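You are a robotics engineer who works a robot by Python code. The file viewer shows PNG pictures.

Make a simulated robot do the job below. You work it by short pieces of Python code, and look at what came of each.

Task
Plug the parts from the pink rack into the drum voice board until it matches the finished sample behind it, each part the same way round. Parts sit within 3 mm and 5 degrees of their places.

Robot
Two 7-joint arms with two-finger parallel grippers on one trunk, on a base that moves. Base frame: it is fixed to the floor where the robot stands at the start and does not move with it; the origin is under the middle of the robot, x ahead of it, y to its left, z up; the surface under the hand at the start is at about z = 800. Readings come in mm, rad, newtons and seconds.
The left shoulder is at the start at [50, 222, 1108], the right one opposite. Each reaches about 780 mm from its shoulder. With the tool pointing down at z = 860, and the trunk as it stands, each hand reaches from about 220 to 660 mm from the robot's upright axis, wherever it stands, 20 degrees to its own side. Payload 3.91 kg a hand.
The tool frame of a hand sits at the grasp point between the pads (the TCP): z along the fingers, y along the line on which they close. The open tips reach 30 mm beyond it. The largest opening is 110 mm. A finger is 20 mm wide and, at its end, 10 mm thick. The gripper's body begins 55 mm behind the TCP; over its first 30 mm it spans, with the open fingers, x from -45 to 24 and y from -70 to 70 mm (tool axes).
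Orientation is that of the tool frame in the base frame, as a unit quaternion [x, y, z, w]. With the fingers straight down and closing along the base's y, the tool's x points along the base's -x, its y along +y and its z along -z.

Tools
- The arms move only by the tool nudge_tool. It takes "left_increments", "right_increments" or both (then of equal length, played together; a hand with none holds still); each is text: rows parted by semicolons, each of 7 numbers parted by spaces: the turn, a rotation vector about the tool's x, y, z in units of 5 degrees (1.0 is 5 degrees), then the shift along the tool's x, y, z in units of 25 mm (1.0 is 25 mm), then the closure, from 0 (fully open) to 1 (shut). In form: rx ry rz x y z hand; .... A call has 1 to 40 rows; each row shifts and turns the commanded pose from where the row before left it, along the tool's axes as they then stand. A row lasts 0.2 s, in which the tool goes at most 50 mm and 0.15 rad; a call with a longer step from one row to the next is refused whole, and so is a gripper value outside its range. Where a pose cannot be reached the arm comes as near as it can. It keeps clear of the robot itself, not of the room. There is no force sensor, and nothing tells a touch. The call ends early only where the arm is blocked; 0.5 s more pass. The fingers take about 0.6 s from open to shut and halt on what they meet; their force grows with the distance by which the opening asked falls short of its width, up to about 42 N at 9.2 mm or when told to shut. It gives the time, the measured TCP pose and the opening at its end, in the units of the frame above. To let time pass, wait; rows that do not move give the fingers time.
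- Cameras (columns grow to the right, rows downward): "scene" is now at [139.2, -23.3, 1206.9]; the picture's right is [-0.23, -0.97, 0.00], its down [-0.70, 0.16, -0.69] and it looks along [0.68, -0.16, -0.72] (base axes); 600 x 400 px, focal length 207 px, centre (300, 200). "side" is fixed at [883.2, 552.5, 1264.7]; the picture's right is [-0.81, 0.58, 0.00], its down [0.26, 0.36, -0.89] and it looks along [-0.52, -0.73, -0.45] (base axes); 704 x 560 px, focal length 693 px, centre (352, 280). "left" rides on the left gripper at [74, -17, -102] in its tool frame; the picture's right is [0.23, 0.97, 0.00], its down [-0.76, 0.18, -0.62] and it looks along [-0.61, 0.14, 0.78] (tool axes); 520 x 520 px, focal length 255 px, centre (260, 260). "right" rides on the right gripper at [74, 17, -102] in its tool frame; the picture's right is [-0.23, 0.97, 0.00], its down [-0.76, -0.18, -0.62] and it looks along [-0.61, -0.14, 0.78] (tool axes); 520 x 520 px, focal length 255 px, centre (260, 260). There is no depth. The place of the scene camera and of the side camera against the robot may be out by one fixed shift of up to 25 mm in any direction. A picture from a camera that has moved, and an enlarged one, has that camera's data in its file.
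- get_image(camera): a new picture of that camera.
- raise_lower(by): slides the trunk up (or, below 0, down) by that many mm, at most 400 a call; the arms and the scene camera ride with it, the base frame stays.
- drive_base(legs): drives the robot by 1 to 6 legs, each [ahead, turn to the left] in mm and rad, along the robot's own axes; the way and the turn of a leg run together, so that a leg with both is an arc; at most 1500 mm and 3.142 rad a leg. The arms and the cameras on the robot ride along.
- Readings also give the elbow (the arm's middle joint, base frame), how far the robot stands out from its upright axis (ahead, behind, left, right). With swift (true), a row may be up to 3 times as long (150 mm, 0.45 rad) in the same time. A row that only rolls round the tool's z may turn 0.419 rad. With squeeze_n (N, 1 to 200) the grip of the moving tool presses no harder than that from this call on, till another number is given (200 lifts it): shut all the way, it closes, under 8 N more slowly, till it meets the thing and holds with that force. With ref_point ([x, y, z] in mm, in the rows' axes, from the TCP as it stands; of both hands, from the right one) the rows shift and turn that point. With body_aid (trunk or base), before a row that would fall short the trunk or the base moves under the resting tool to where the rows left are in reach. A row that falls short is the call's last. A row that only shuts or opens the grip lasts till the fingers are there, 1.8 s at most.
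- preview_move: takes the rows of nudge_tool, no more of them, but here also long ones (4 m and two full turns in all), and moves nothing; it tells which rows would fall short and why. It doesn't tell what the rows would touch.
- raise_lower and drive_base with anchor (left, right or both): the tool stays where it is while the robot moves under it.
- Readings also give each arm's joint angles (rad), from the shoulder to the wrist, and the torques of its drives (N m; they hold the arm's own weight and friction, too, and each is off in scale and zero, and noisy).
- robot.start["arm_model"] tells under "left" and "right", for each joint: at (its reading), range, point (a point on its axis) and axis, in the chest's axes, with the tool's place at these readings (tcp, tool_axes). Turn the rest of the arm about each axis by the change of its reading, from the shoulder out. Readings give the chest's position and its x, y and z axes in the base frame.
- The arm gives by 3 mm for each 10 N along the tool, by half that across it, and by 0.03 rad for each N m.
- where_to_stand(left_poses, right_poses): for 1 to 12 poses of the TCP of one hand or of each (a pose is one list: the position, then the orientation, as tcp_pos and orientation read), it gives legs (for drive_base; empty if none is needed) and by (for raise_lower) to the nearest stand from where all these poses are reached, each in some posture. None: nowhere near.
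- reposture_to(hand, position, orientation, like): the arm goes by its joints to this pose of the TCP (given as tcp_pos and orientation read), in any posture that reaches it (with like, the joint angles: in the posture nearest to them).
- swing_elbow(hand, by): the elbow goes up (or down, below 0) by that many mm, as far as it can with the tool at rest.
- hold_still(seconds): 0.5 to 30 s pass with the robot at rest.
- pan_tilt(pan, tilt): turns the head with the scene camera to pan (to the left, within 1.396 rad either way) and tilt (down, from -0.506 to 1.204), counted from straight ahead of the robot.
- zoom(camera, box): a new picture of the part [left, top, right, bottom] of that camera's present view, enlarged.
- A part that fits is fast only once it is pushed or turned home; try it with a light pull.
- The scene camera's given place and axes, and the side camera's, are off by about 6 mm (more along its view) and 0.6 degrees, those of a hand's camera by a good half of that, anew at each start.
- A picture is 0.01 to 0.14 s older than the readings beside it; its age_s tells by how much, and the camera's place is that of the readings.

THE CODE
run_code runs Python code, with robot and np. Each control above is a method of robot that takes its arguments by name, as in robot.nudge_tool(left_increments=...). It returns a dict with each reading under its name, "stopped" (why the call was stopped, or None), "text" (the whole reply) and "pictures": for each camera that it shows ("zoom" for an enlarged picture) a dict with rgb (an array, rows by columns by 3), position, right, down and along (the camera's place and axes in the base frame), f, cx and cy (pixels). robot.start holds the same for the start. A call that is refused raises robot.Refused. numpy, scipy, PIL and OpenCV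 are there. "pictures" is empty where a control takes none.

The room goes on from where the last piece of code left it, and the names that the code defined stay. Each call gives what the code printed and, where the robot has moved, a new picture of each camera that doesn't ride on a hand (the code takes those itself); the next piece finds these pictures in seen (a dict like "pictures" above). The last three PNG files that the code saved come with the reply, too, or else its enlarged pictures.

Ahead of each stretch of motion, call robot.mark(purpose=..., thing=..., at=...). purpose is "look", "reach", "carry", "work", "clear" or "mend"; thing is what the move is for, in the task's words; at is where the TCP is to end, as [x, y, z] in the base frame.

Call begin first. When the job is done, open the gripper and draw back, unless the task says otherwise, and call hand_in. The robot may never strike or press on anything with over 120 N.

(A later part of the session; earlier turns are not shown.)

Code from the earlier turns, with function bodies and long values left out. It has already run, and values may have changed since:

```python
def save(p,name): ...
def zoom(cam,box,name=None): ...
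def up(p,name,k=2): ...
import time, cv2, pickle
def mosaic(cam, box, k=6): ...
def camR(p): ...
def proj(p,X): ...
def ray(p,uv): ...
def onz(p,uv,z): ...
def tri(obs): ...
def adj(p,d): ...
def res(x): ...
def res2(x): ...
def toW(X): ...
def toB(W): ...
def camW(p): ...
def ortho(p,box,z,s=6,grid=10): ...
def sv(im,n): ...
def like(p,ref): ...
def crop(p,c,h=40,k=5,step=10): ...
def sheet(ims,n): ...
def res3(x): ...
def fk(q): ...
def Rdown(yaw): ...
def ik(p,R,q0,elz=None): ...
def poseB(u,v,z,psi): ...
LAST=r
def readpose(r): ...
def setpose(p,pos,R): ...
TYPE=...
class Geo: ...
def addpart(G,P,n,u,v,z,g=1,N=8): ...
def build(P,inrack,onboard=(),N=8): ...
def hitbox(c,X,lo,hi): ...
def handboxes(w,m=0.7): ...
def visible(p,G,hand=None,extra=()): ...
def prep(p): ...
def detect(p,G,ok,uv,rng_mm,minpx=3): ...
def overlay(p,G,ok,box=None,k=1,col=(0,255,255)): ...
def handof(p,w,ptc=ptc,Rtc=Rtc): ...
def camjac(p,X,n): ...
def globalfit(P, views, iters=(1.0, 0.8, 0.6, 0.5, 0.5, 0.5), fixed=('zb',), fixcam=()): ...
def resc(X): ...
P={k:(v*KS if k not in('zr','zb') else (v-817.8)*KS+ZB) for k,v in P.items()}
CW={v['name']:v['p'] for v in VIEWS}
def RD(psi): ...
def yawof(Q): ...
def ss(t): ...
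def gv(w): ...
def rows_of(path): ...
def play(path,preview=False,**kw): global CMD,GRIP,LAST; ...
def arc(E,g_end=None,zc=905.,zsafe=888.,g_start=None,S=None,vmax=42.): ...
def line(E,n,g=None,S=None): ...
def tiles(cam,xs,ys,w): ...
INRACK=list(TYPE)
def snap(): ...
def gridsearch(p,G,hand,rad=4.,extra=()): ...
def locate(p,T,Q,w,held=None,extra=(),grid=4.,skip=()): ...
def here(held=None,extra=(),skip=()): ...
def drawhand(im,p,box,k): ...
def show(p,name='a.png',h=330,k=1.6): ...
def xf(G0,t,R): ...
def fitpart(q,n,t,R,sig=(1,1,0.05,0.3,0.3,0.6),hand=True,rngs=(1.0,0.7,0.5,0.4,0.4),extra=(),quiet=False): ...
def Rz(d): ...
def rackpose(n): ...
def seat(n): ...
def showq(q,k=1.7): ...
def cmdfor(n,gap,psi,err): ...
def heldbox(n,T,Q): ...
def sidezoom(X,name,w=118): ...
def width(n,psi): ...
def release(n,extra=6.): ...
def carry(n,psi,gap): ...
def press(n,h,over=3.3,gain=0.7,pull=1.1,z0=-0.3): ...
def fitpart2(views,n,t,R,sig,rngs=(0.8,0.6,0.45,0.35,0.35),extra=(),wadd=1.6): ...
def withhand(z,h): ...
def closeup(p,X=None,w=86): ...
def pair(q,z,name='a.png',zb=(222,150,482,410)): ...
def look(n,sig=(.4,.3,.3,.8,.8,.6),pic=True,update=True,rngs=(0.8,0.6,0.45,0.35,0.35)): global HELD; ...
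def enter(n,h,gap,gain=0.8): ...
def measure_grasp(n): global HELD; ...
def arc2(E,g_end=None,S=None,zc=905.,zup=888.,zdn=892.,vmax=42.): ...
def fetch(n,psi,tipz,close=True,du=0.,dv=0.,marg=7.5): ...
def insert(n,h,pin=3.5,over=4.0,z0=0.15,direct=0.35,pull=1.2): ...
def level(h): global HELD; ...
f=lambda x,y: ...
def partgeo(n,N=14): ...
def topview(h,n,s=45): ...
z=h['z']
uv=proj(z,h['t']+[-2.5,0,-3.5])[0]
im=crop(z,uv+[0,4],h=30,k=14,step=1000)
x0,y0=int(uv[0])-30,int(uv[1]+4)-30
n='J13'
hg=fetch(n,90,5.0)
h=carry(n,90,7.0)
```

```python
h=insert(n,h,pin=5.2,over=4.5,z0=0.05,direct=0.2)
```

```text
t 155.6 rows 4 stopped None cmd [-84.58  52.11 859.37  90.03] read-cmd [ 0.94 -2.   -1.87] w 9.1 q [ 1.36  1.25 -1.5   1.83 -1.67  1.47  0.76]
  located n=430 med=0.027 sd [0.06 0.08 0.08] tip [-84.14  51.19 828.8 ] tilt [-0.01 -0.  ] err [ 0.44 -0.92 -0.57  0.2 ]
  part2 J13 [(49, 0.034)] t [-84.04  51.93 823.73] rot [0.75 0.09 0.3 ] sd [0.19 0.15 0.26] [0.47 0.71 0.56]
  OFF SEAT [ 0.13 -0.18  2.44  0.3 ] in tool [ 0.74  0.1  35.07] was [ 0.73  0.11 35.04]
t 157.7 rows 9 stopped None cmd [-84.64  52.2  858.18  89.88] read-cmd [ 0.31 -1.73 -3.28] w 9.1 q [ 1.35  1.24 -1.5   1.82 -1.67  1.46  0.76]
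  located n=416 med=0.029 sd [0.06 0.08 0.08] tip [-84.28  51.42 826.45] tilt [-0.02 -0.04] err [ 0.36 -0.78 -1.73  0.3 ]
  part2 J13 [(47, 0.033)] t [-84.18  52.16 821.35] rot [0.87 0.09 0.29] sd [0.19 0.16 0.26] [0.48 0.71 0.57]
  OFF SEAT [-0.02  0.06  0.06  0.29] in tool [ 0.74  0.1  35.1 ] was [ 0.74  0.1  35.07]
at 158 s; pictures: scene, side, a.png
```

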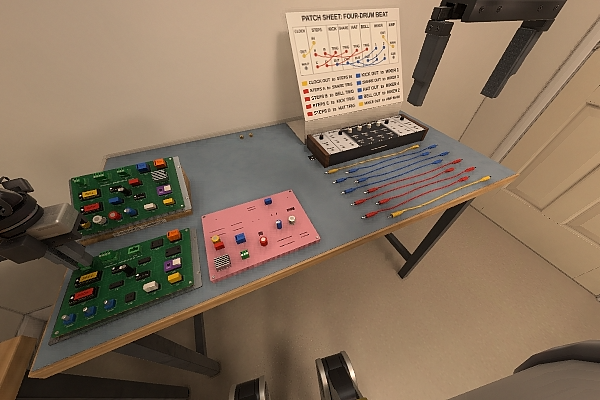

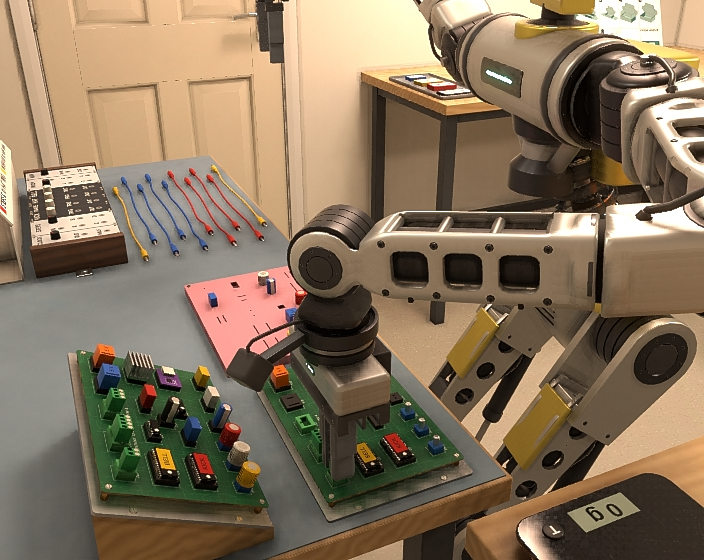

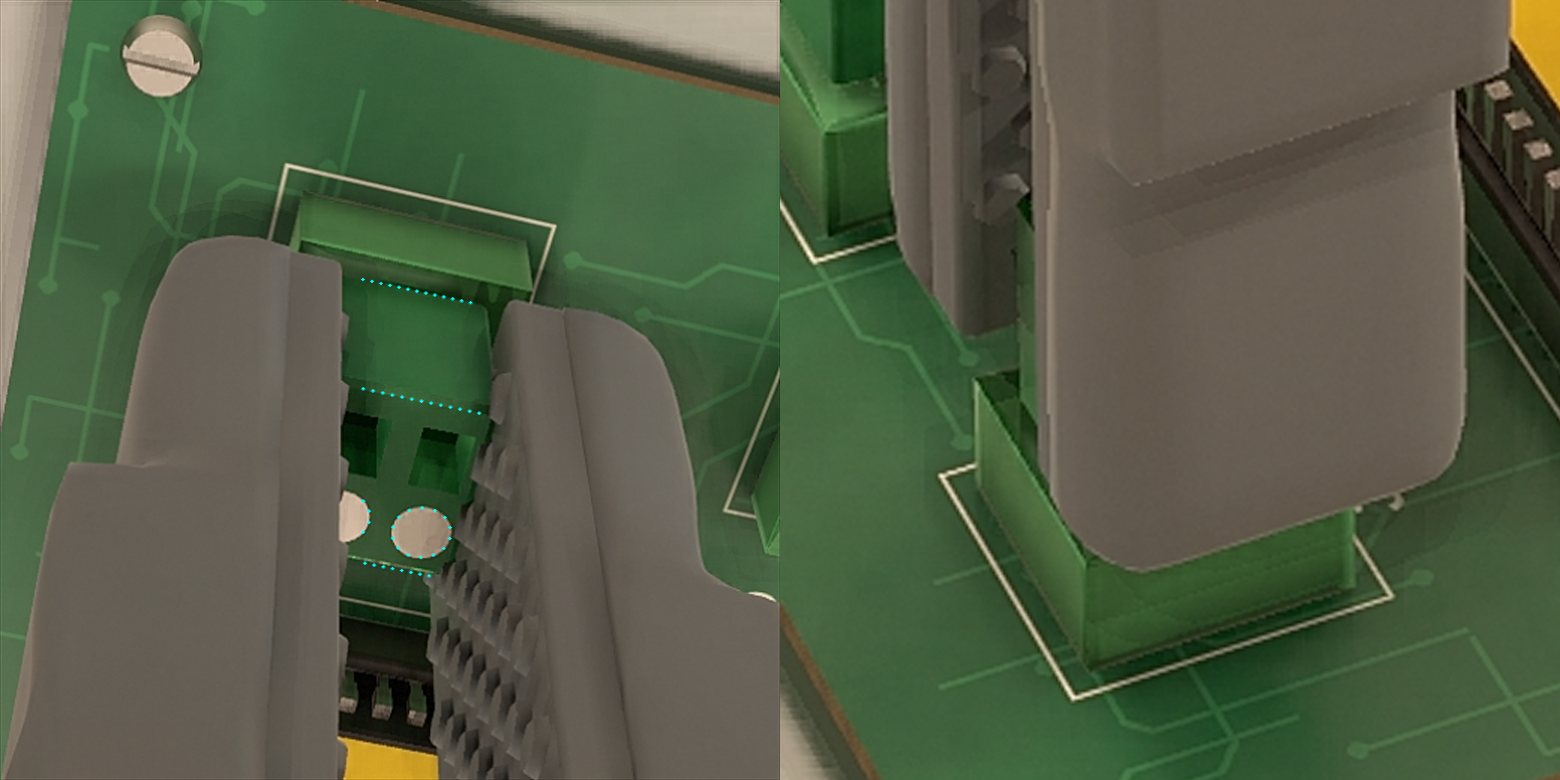

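```python
release('J13')
n='J15'; ERR0=np.array([0.55,-0.6,0.1,0])
hg=fetch(n,90,5.0,marg=7); level(hg)
assert abs(LAST['left_width']-14.0)<1.3
ERR0=np.array([0.25,-0.85,0.4,0])
h=carry(n,90,7.0)
```

```text
t 158.3 rows 1 stopped None cmd [-84.64  52.2  858.18  89.88] read-cmd [ 0.41 -2.22  0.32] w 15.8 q [ 1.36  1.25 -1.49  1.82 -1.67  1.46  0.76]
t 163.0 rows 22 stopped None cmd [210.25 -52.33 847.32  90.  ] read-cmd [ 0.15 -2.02 -1.52] w 14.2 q [ 1.38  0.45 -1.59  1.95 -1.77  1.54  1.68]
  located n=405 med=0.042 sd [0.03 0.07 0.02] tip [210.77 -53.41 817.05] tilt [-0.13 -0.16] err [ 0.52 -1.08 -0.27  0.21]
  part2 J15 [(65, 0.046), (7, 0.172)] t [210.78 -52.97 812.41] rot [0.76 0.08 0.  ] sd [0.13 0.12 0.14] [0.5  0.56 0.51]
  moved in rack [-0.02 -0.04 -0.01]
  in tool [ 0.45 -0.   34.64]
t 167.1 rows 19 stopped None cmd [ -0.43  52.48 862.54  90.21] read-cmd [ 1.4  -1.26 -1.64] w 14.2 q [ 1.39  1.04 -1.51  1.85 -1.68  1.5   0.99]
  located n=456 med=0.044 sd [0.05 0.07 0.02] tip [  0.08  51.39 832.69] tilt [-0.08 -0.17] err [ 0.51 -1.1   0.15 -0.  ]
  part2 J15 [(65, 0.022), (3, 0.052)] t [  0.08  51.78 828.12] rot [0.58 0.04 0.1 ] sd [0.17 0.13 0.23] [0.5  0.65 0.5 ]
  OFF SEAT [ 0.26 -0.31  6.81  0.11] in tool [ 0.4  -0.01 34.57] was [ 0.45 -0.   34.64]
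at 167 s; pictures: scene, side, b.png, a.png
```

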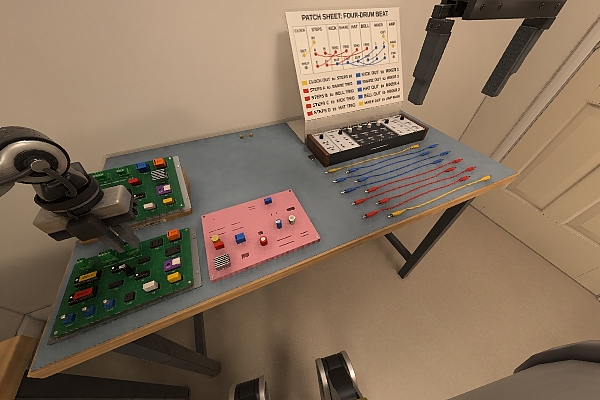

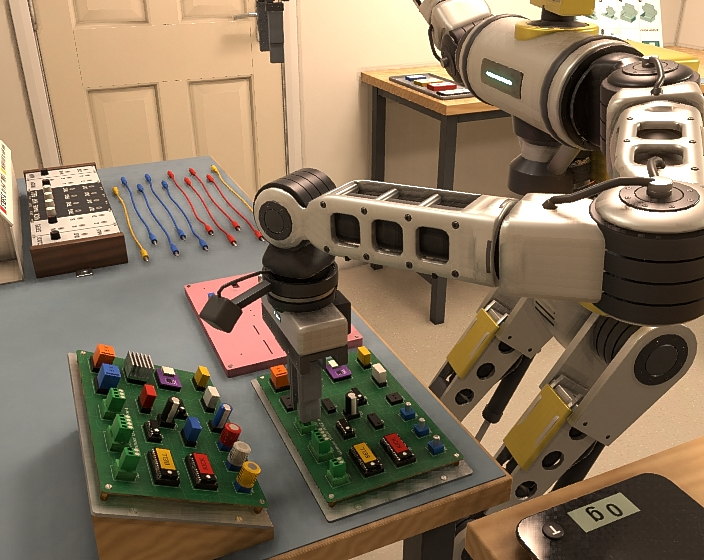

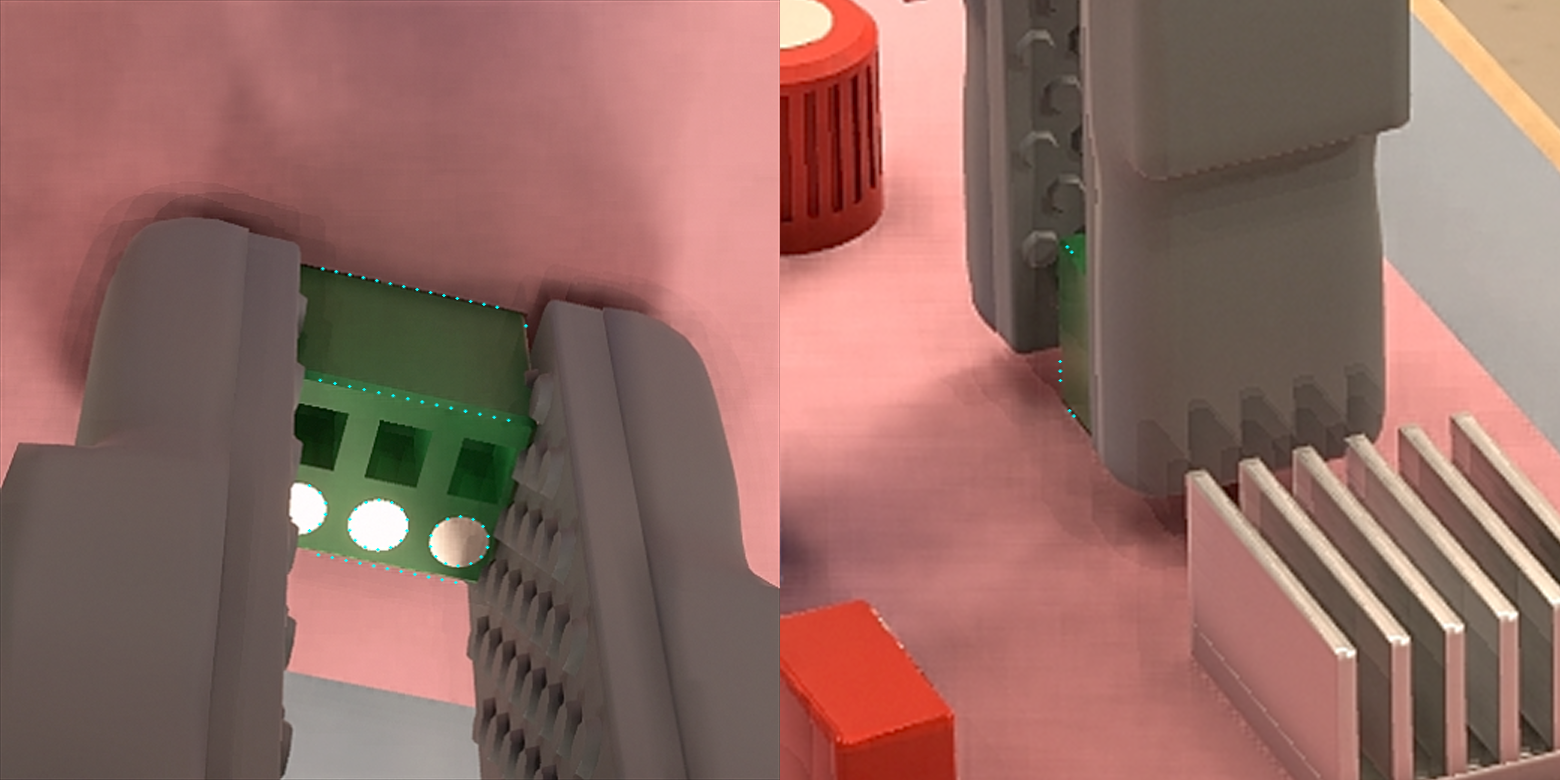

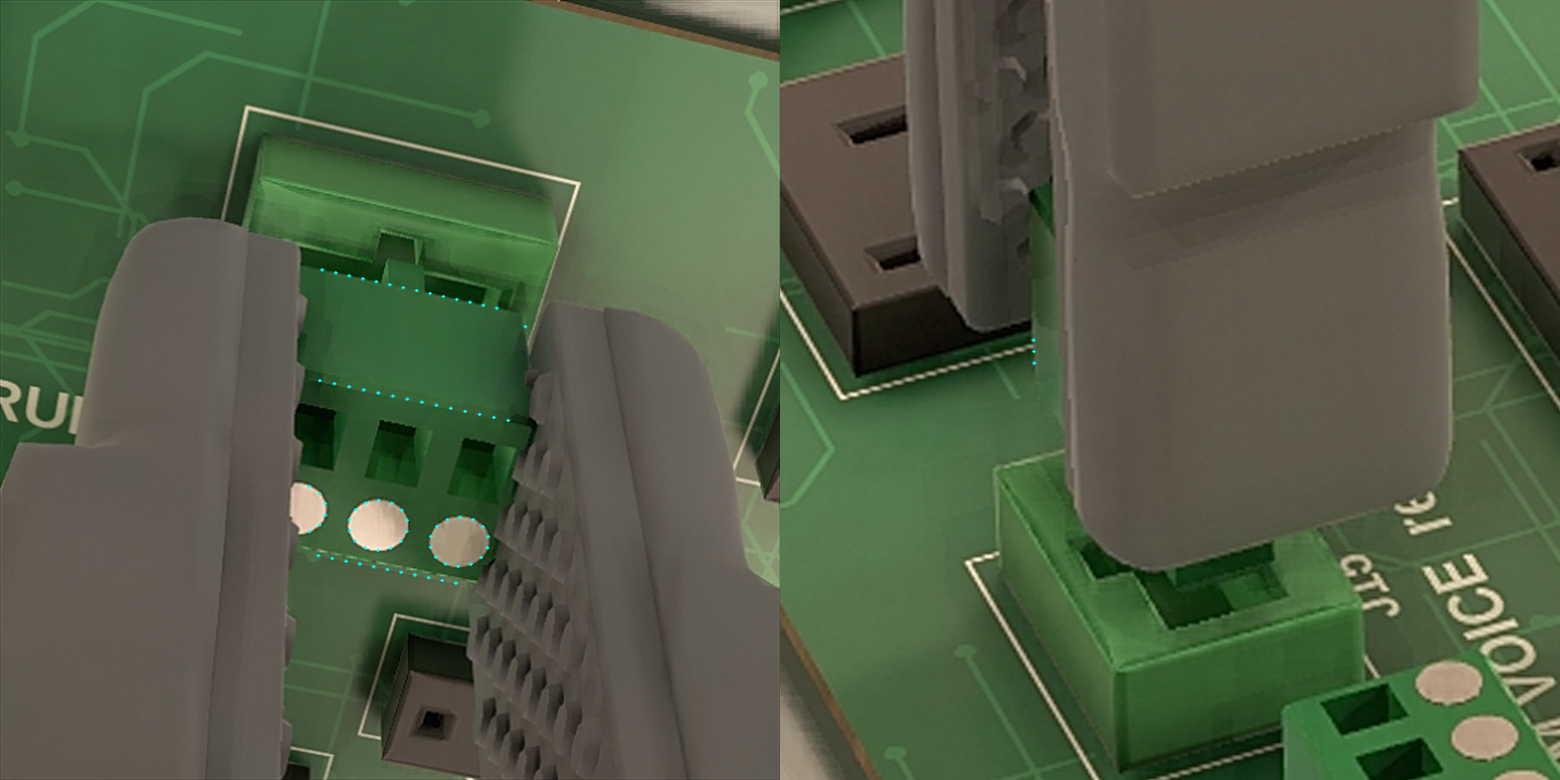

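```python
h=insert(n,h,pin=5.2,over=4.5,z0=0.05,direct=0.2)
```

```text
t 168.1 rows 3 stopped None cmd [ -0.57  52.65 859.43  90.15] read-cmd [ 0.92 -1.36  0.17] w 14.2 q [ 1.39  1.04 -1.51  1.85 -1.69  1.5   0.99]
  located n=432 med=0.041 sd [0.05 0.07 0.02] tip [  0.08  51.44 830.3 ] tilt [-0.08 -0.16] err [ 0.65 -1.21  0.88  0.05]
  part2 J15 [(66, 0.034)] t [  0.08  51.9  825.7 ] rot [0.97 0.08 0.14] sd [0.16 0.17 0.26] [0.53 0.65 0.52]
  OFF SEAT [ 0.26 -0.19  4.39  0.15] in tool [ 0.47 -0.01 34.61] was [ 0.4  -0.01 34.57]
t 170.2 rows 10 stopped None cmd [ -0.7   52.74 856.29  90.08] read-cmd [ 0.1  -2.27 -1.39] w 14.2 q [ 1.36  1.04 -1.51  1.84 -1.71  1.48  0.99]
  located n=409 med=0.038 sd [0.06 0.08 0.02] tip [ -0.2   51.73 826.01] tilt [-0.13 -0.16] err [ 0.51 -1.01 -0.28  0.14]
  part2 J15 [(59, 0.034), (2, 0.027)] t [ -0.18  52.16 821.38] rot [0.94 0.05 0.16] sd [0.16 0.15 0.25] [0.5  0.64 0.51]
  OFF SEAT [0.   0.07 0.08 0.16] in tool [ 0.44  0.   34.62] was [ 0.47 -0.01 34.61]
at 170 s; pictures: scene, side, a.png
```

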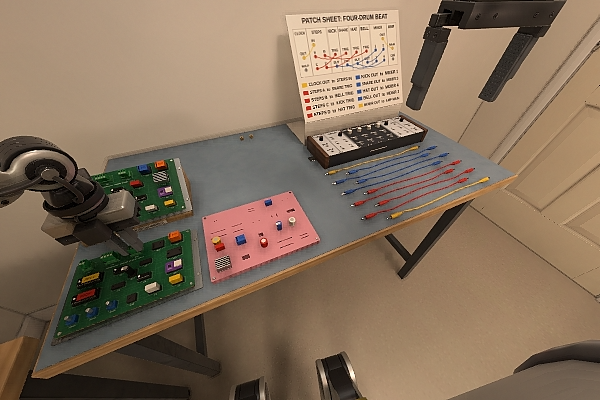

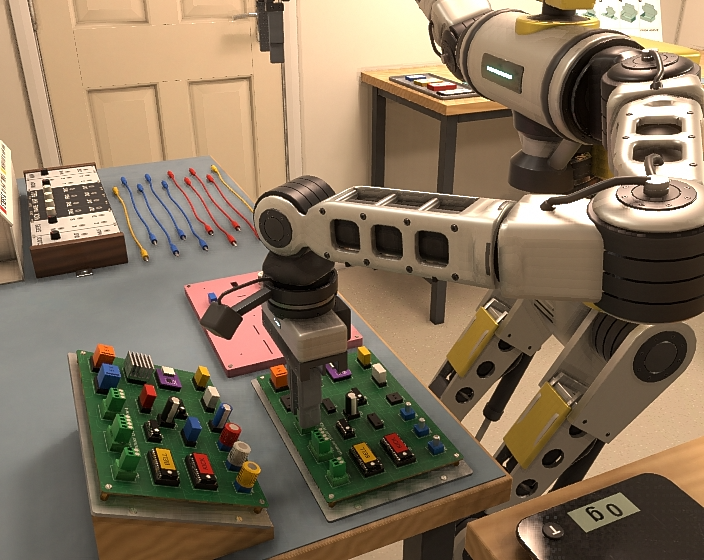

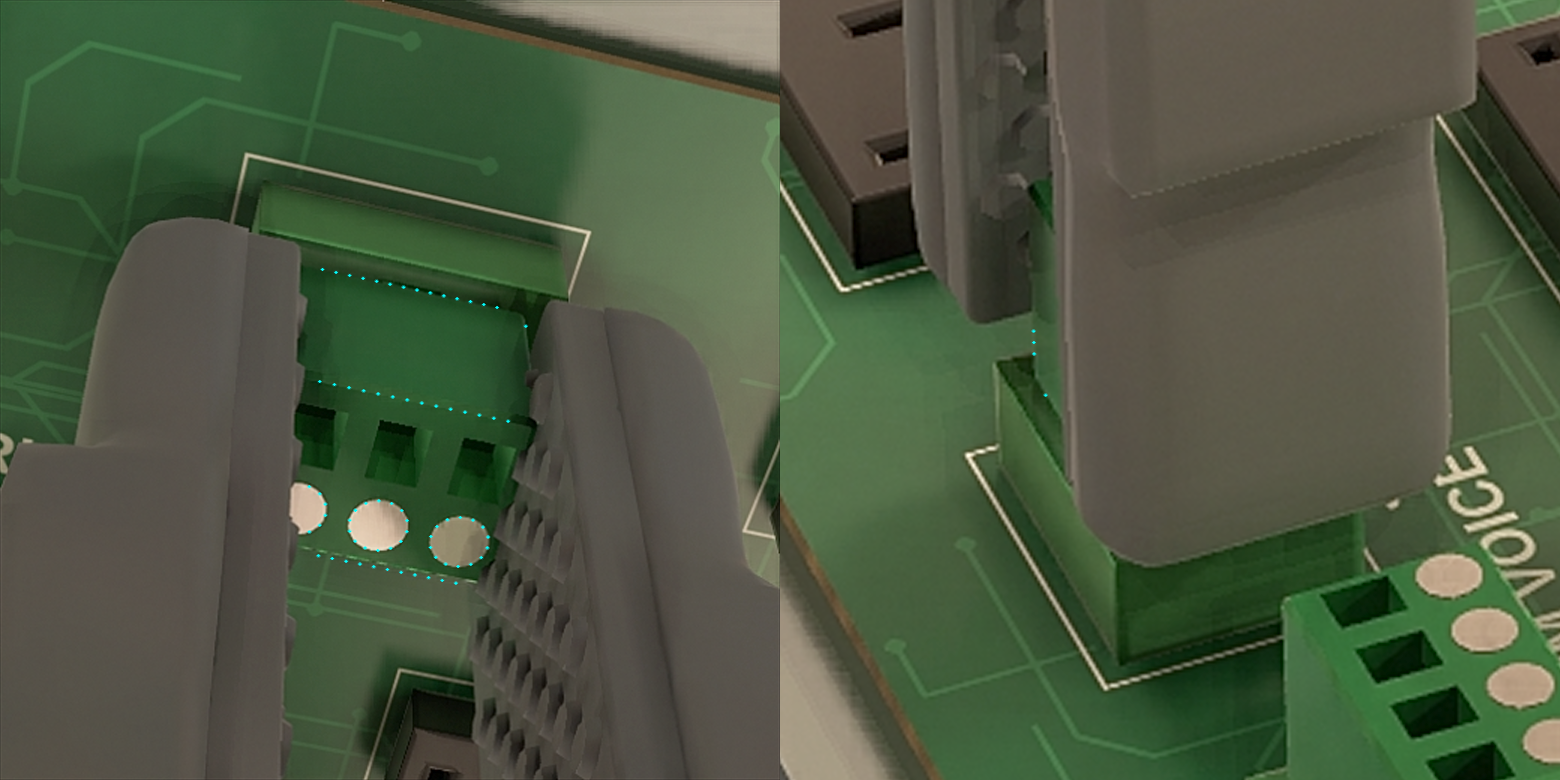

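```python
_pg3=partgeo
def partgeo(n,N=14):
    t=TYPE[n]; o='p.'+n
    if t!='sink': return _pg3(n,N)
    G=Geo(); addpart(G,P,n,0,0,0,1,N); a,hh=P['sink.a'],P['sink.h']
    for i in range(6):
        for g in(-1,1):
            v=(i-2.5)*4.12+g*0.66
            if abs(v)<10.5: G.seg((-a,v,hh),(a,v,hh),8,(0,-g,0),(0,-g,0),o)
    return G.done()
release('J15')
n='H12'; ERR0=np.array([0.5,-0.85,0.,0])
hg=fetch(n,90,4.5,marg=7.5); level(hg)
assert abs(LAST['left_width']-27.0)<1.5
HG12=hg
ERR0=np.array([0.35,-0.9,0.4,0])
h=carry(n,90,7.0)
```

```text
t 170.8 rows 1 stopped None cmd [ -0.7   52.74 856.29  90.08] read-cmd [ 1.33 -2.31 -0.59] w 21.0 q [ 1.36  1.04 -1.51  1.84 -1.71  1.48  0.99]
t 174.7 rows 18 stopped None cmd [165.29 -52.06 846.92  90.  ] read-cmd [ 0.26 -0.99 -1.02] w 27.1 q [ 1.37  0.61 -1.59  2.06 -1.77  1.53  1.63]
  located n=411 med=0.034 sd [0.04 0.07 0.03] tip [165.48 -52.81 817.25] tilt [-0.12 -0.09] err [ 0.19 -0.75  0.33  0.22]
  part2 H12 [(109, 0.056), (64, 0.075)] t [165.43 -52.69 812.5 ] rot [0.83 0.16 0.47] sd [0.1  0.08 0.11] [0.31 0.44 0.22]
  moved in rack [-0.36  0.22  0.08]
  in tool [ 0.13 -0.05 34.75]
t 178.1 rows 15 stopped None cmd [ 73.53  18.87 860.3   89.74] read-cmd [ 0.17 -1.47 -0.1 ] w 27.7 q [ 1.4   0.88 -1.54  1.95 -1.71  1.51  1.24]
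  located n=884 med=0.052 sd [0.02 0.04 0.01] tip [ 73.42  17.68 831.42] tilt [-0.16 -0.2 ] err [-0.1  -1.19  1.11 -0.05]
  part2 H12 [(110, 0.028), (66, 0.064)] t [ 73.37  17.79 826.87] rot [ 0.43  0.04 -0.05] sd [0.11 0.08 0.14] [0.3  0.46 0.21]
  OFF SEAT [-0.45 -0.31  7.92 -0.05] in tool [ 0.12 -0.07 34.54] was [ 0.13 -0.05 34.75]
at 178 s; pictures: scene, side, b.png, a.png
```

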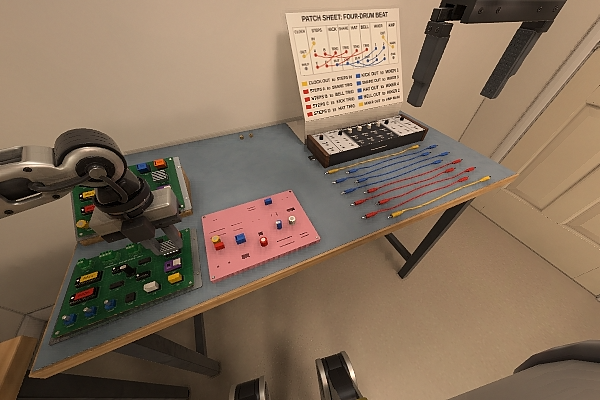

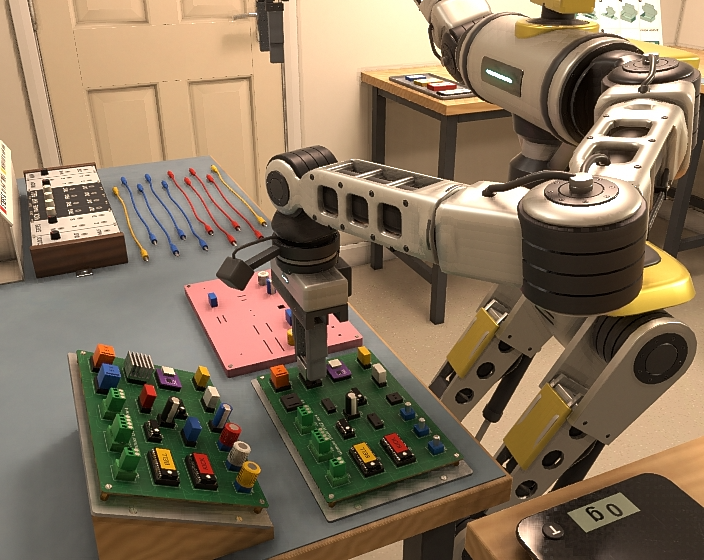

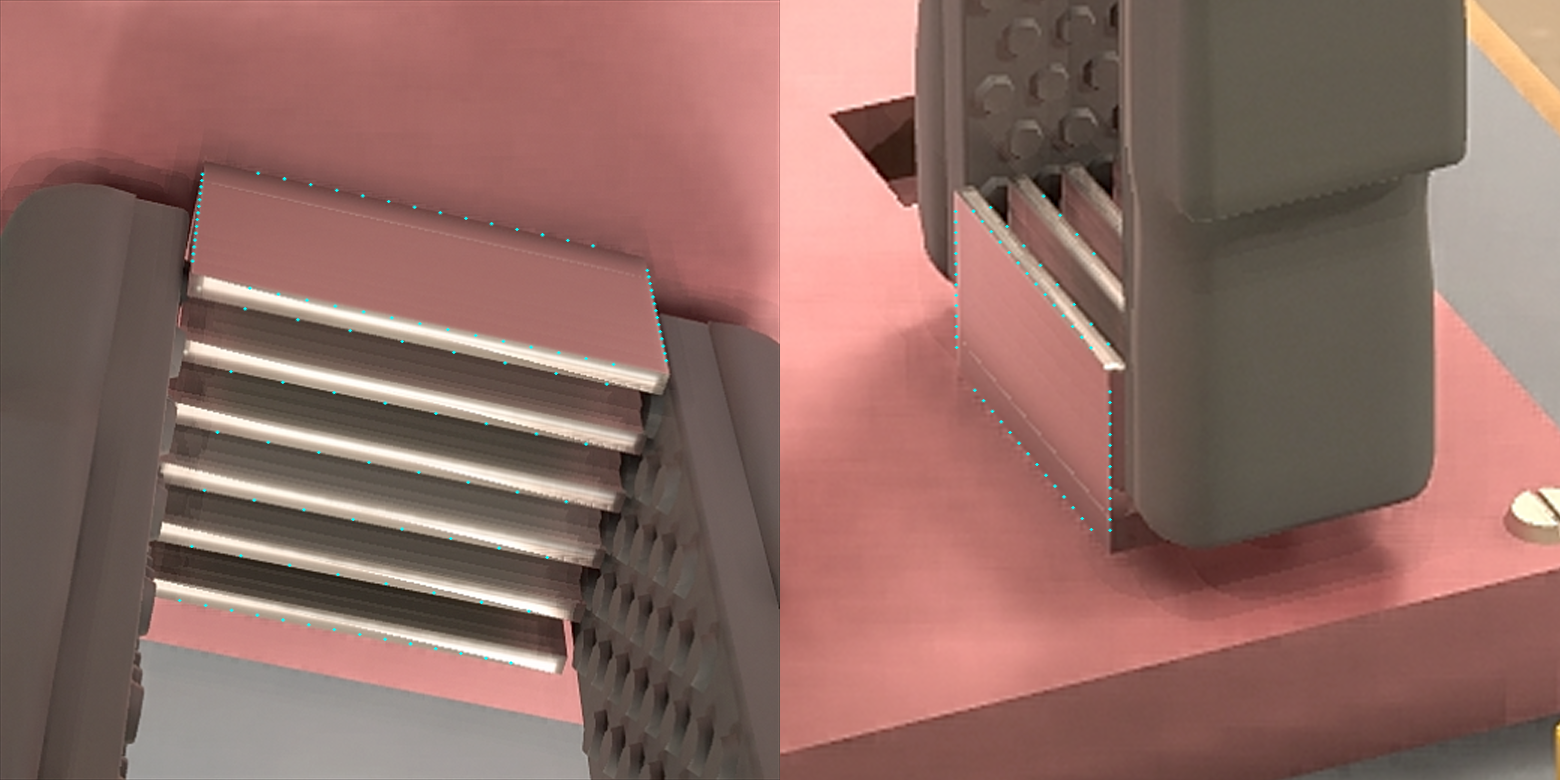

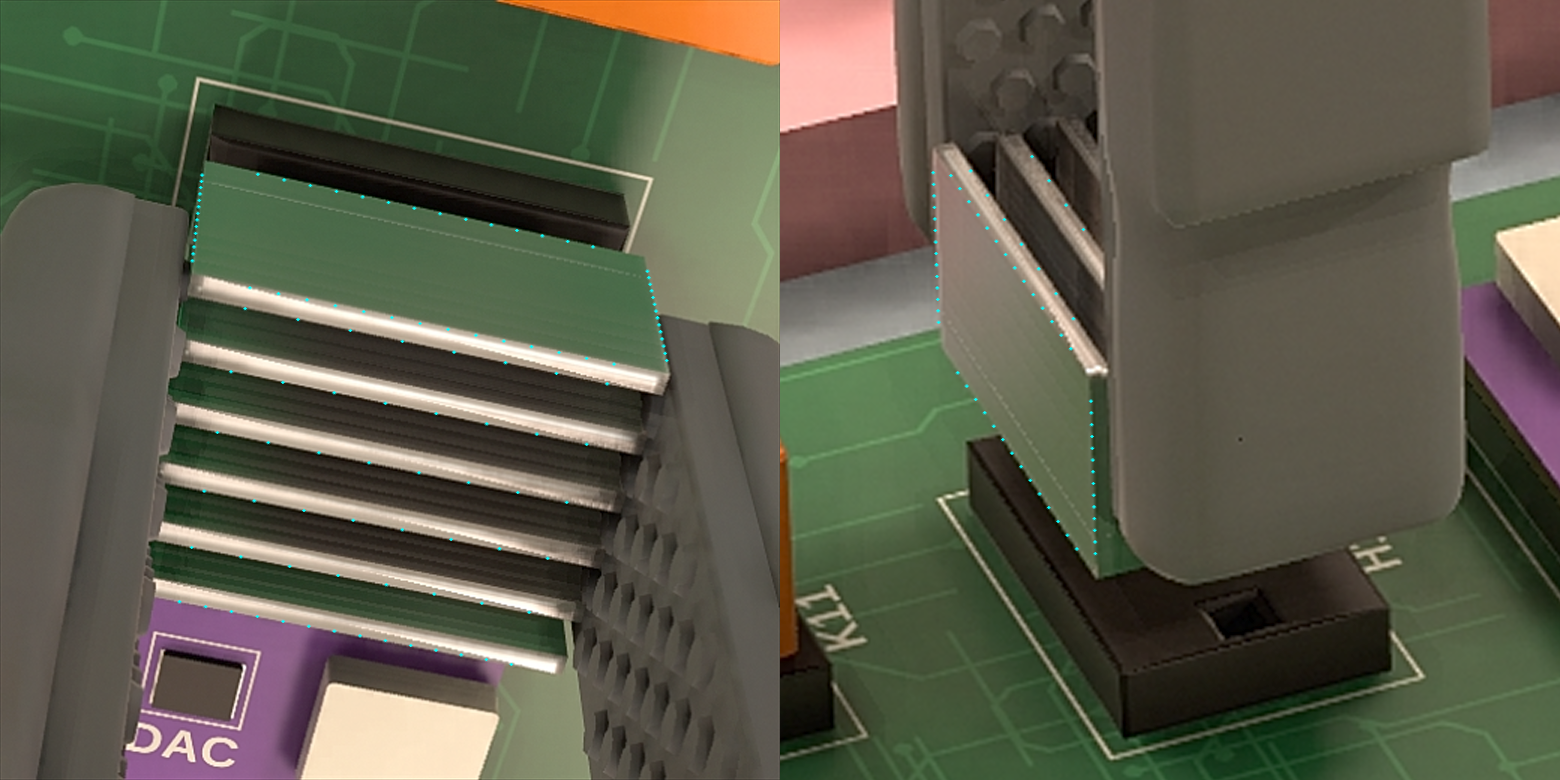

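```python
h=insert(n,h,pin=3.5,over=4.5,z0=0.05)
```

```text
t 179.5 rows 5 stopped None cmd [ 73.77  19.04 854.39  89.77] read-cmd [ 0.77 -2.27 -1.59] w 27.7 q [ 1.39  0.88 -1.55  1.95 -1.72  1.5   1.24]
  located n=765 med=0.053 sd [0.02 0.04 0.01] tip [ 74.06  17.88 824.48] tilt [-0.13 -0.14] err [ 0.29 -1.16  0.09 -0.07]
  part2 H12 [(110, 0.038), (68, 0.049)] t [ 73.96  18.1  820.08] rot [0.57 0.07 0.03] sd [0.11 0.08 0.14] [0.29 0.46 0.21]
  OFF SEAT [ 0.14 -0.    1.12  0.03] in tool [ 0.23 -0.11 34.39] was [ 0.12 -0.07 34.54]
t 181.3 rows 8 stopped None cmd [ 73.7   19.04 854.51  89.75] read-cmd [-0.44 -2.04 -1.41] w 27.7 q [ 1.38  0.88 -1.54  1.94 -1.72  1.5   1.24]
  located n=763 med=0.051 sd [0.02 0.04 0.01] tip [ 73.81  18.13 823.87] tilt [-0.21 -0.14] err [ 0.11 -0.91 -0.64 -0.08]
  part2 H12 [(110, 0.034), (68, 0.047)] t [ 73.74  18.35 819.47] rot [ 0.44  0.05 -0.  ] sd [0.1  0.08 0.14] [0.28 0.45 0.21]
  OFF SEAT [-0.08  0.25  0.51 -0.  ] in tool [ 0.24 -0.08 34.4 ] was [ 0.23 -0.11 34.39]
at 181 s; pictures: scene, side, a.png
```

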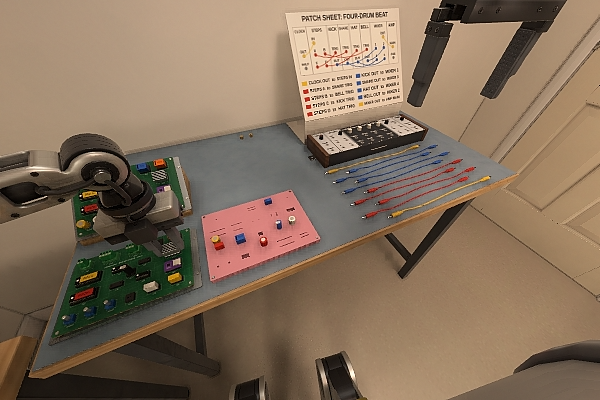

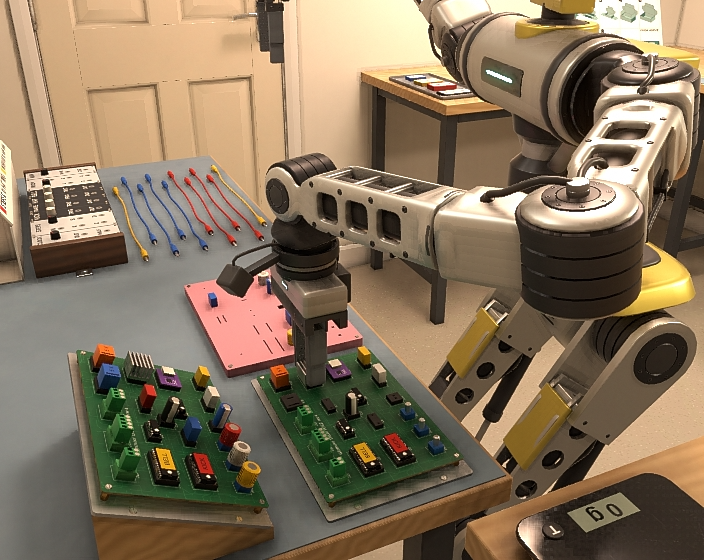

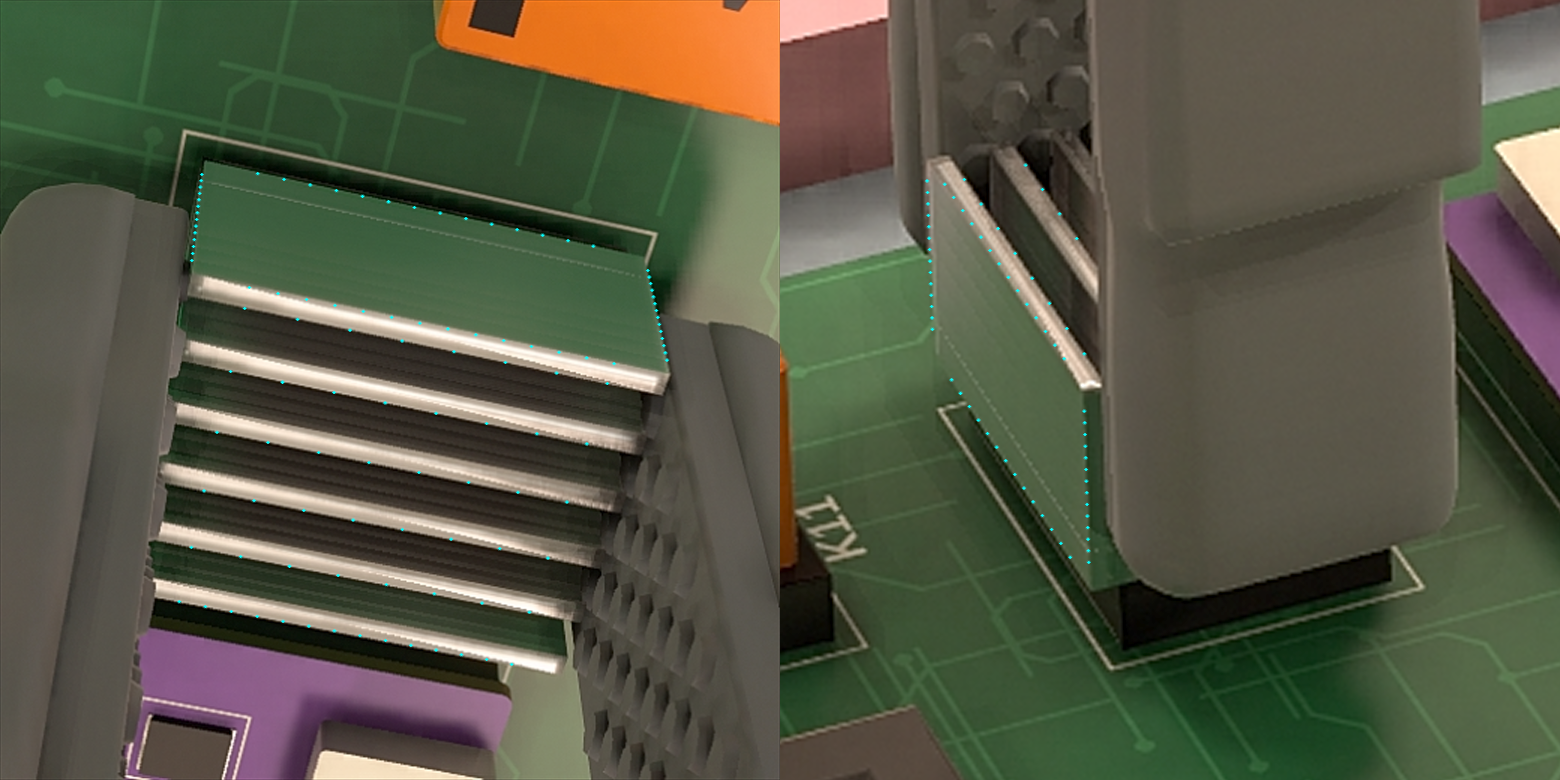

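```python
z=h['z']; c=seat(n)+[-14,11,0]; uv=proj(z,c)[0]
im=crop(z,uv,h=40,k=10,step=1000); x0,y0=int(uv[0])-40,int(uv[1])-40
for X in [c,c+[0,0,0.5],c+[0,0,1],c+[0,3*-1,0],c+[3,0,0],seat(n)+[-13.96,8.97,-4.96]]:
    p=(proj(z,X)[0]-(x0,y0))*10; cv2.drawMarker(im,(int(p[0]),int(p[1])),(0,255,255),0,8,1)
sv(im,'a.png')
```

```text
at 181 s; pictures: a.png
```

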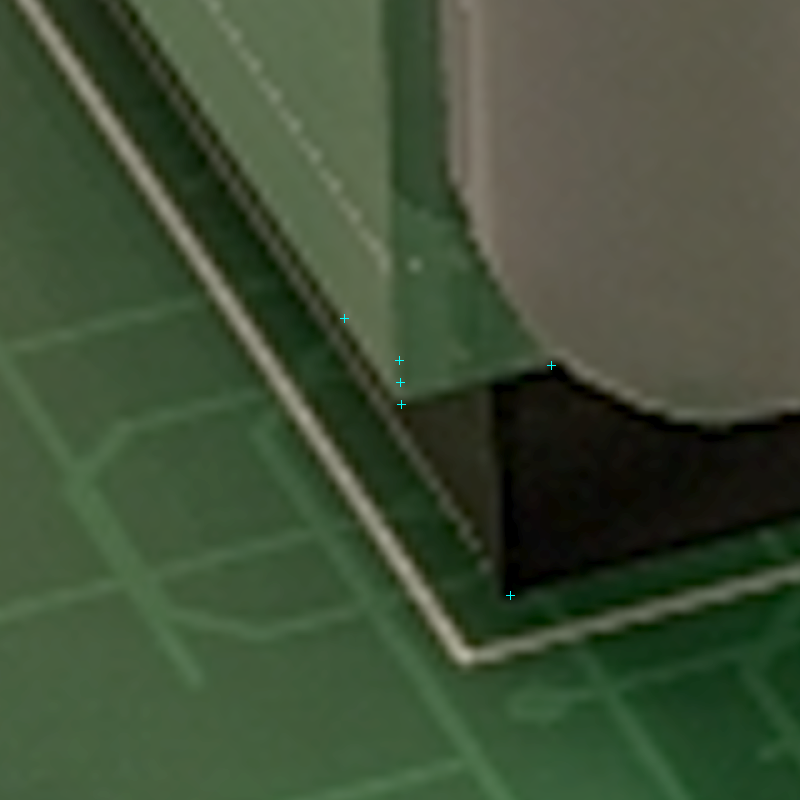

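```python
n0=n
for m in ('RV18','C7','RV20','K10','C16','RV19'):
    t,R=rackpose(m)
    if m=='RV18': t=np.array([161.6,4.4,P['zr']])
    ex=[b for b in build(P,[k for k in INRACK if k!=m]+['H12']).boxes if b[6][:2]=='p.' and b[6]!='p.RV18']
    v1=dict(HG12); v2=dict(h)
    t2,R2=fitpart2([v1,v2],m,t,R,sig=(1.5,1.5,.1,.3,.3,2),rngs=(2,1.2,.8,.5,.4),extra=ex); print(m,t2[:2],t2[:2]-t[:2])
    if m=='RV18':
        tk=t2; uv=proj(v1,t2+[0,0,8])[0]; sv(overlay(v1,v1['G'],v1['ok'],(uv[0]-250,uv[1]-200,uv[0]+250,uv[1]+300),1.6),'a.png')
```

```text
part2 RV18 [(44, 0.007), (60, 0.018)] t [161.52   6.13 812.42] rot [ 0.01  0.02 -0.  ] sd [0.09 0.08 0.07] [0.27 0.27 2.  ]
RV18 [161.52   6.13] [-0.08  1.73]
  part2 C7 [(96, 0.067), (100, 0.087)] t [165.76 -10.89 812.45] rot [ 0.01  0.01 -0.17] sd [0.07 0.06 0.07] [0.24 0.26 0.5 ]
C7 [165.76 -10.89] [ 0.   -0.04]
  part2 RV20 [(61, 0.01), (14, 0.019)] t [255.51 -38.6  812.41] rot [-0.    0.03 -0.  ] sd [0.12 0.09 0.09] [0.26 0.27 2.  ]
RV20 [255.51 -38.6 ] [-0.02 -0.03]
  part2 K10 [(154, 0.055), (145, 0.06)] t [210.73 -10.82 812.43] rot [-0.07  0.27 -0.87] sd [0.07 0.05 0.06] [0.22 0.19 0.22]
K10 [210.73 -10.82] [-0.08  0.12]
  part2 C16 [(27, 0.034)] t [300.31 -10.81 812.41] rot [-0.   -0.    0.24] sd [0.18 0.13 0.1 ] [0.29 0.3  1.3 ]
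C16 [300.31 -10.81] [-0.47  0.06]
  part2 RV19 [] t [333.43  -9.71 812.42] rot [0. 0. 0.] sd [1.5 1.5 0.1] [0.3 0.3 2. ]
RV19 [333.43  -9.71] [0. 0.]
at 181 s; pictures: a.png
```

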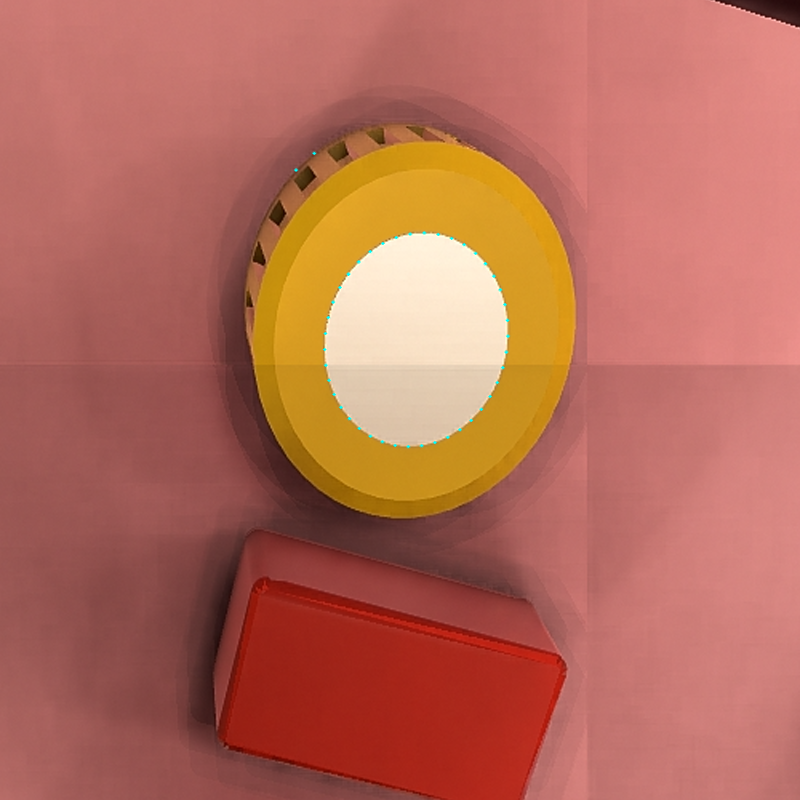

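```python
S_,D_=CW['S'],CW['D']
sFL=tri([(S_,(219.5,325)),(D_,(808,1004))]); sBL=tri([(S_,(246,92)),(D_,(196,944))])
ey=(sBL-sFL); ey[0]=0; ey/=np.linalg.norm(ey); ex_=np.array([1.,0,0]); ez=np.cross(ex_,ey)
bFL=tri([(S_,(87,670.5)),(D_,(1586,820))])
RS=np.array([ex_,ey,ez]).T
def fromS(X): return (X-sFL)@RS+bFL
for a,b in (((237.5,279),(767,864)),((297,277),(729,783)),((357,275),(694,708))): print(fromS(tri([(S_,a),(D_,b)])))
print('shaft top',tri([(S_,(125,617)),(D_,(1505,746))]),seat('RV18'),P['knob.h'])
P['r.RV18.u'],P['r.RV18.v']=tk[:2]
release('H12')
n='RV18'; ERR0=np.array([0.4,-0.8,0.2,0])
hg=fetch(n,90,6.0,dv=2.5,marg=9); level(hg)
```

```text
[-85.11 -52.07 836.5 ]
[-56.72 -51.75 836.76]
[-28.15 -51.49 836.94]
shaft top [-85.9  -51.84 830.23] [-86.1  -51.94 820.96] 16.120373737295772
t 181.9 rows 1 stopped None cmd [ 73.7   19.04 854.51  89.75] read-cmd [-0.33 -2.53  0.39] w 33.4 q [ 1.38  0.88 -1.54  1.94 -1.72  1.5   1.24]
t 185.0 rows 14 stopped None cmd [161.12   9.43 848.22  90.  ] read-cmd [ 0.11 -2.26 -0.02] w 14.8 q [ 1.4   0.6  -1.57  1.84 -1.73  1.51  1.42]
  located n=469 med=0.043 sd [0.02 0.05 0.01] tip [161.     8.93 819.03] tilt [-0.18 -0.15] err [-0.12 -0.49  0.81  0.17]
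  part2 RV18 [(55, 0.008)] t [160.98   6.15 812.41] rot [ 0.06  0.03 -0.  ] sd [0.13 0.13 0.15] [0.47 0.48 0.6 ]
  moved in rack [-0.54  0.02 -0.  ]
  in tool [-2.77 -0.04 36.63]
at 185 s; pictures: scene, side, b.png
```

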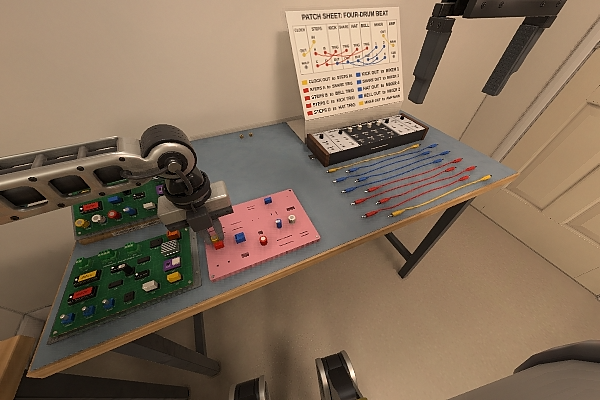

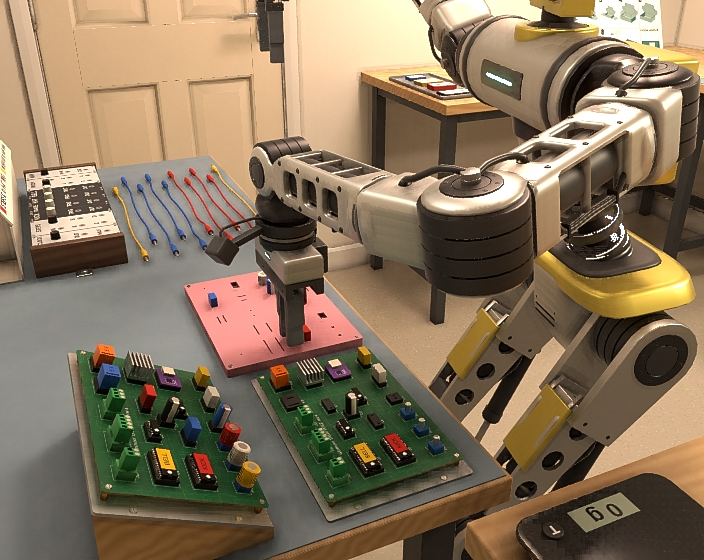

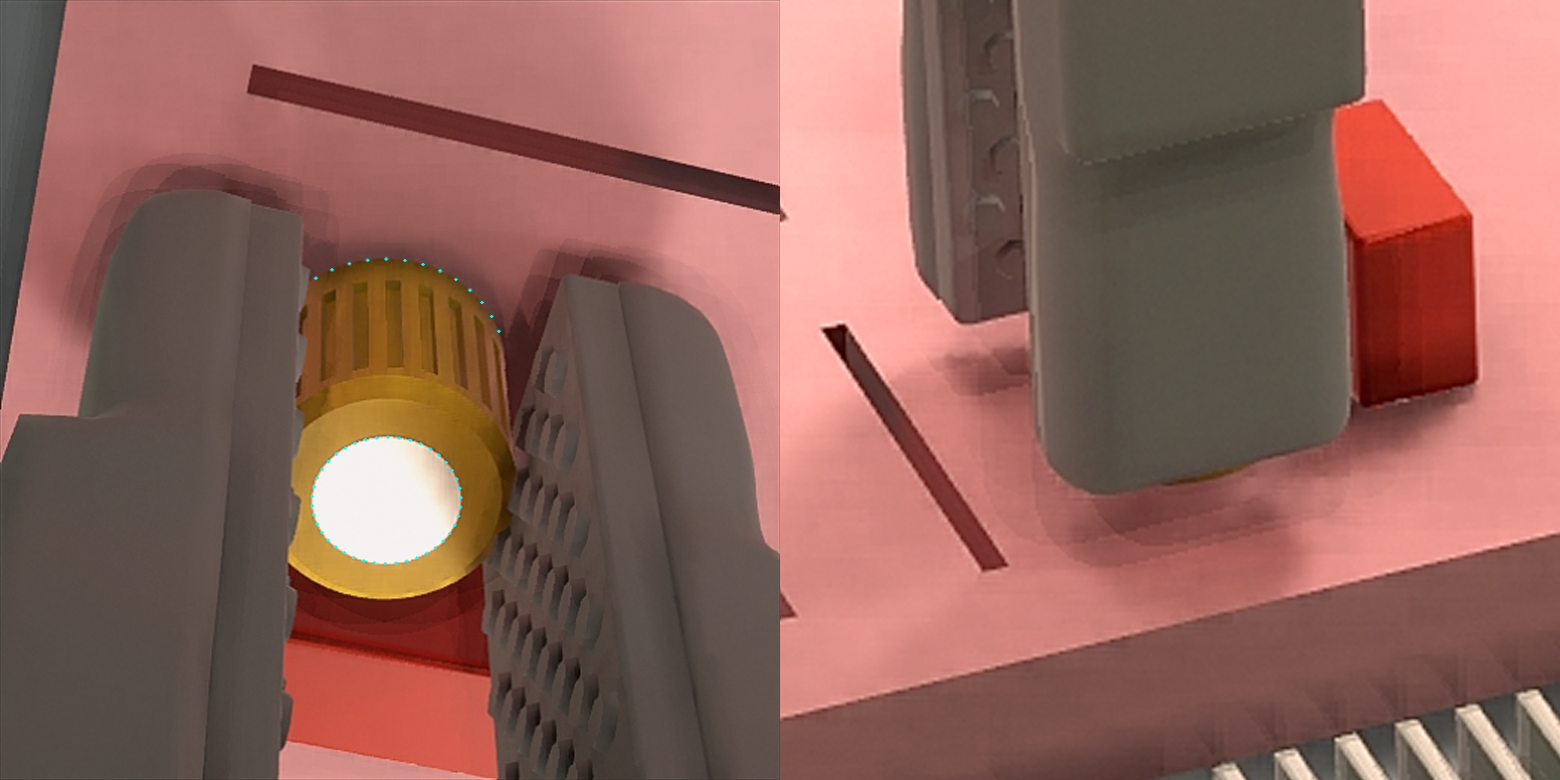

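```python
ERR0=np.array([0.35,-0.9,0.5,0])
h=carry(n,90,11.0)
```

```text
t 189.2 rows 20 stopped None cmd [-86.4  -48.27 868.09  90.  ] read-cmd [ 0.54 -0.85 -0.59] w 14.8 q [ 1.33  1.51 -1.49  2.24 -1.68  1.46  0.91]
  located n=648 med=0.040 sd [0.05 0.06 0.04] tip [-85.98 -49.47 838.4 ] tilt [-0.18 -0.18] err [ 0.42 -1.2   0.31  0.16]
  part2 RV18 [(55, 0.009)] t [-86.02 -52.22 831.78] rot [ 0.16  0.09 -0.  ] sd [0.15 0.16 0.26] [0.47 0.54 0.6 ]
  OFF SEAT [ 0.08 -0.28 10.81 -0.  ] in tool [-2.73 -0.06 36.63] was [-2.77 -0.04 36.63]
at 189 s; pictures: scene, side, a.png
```

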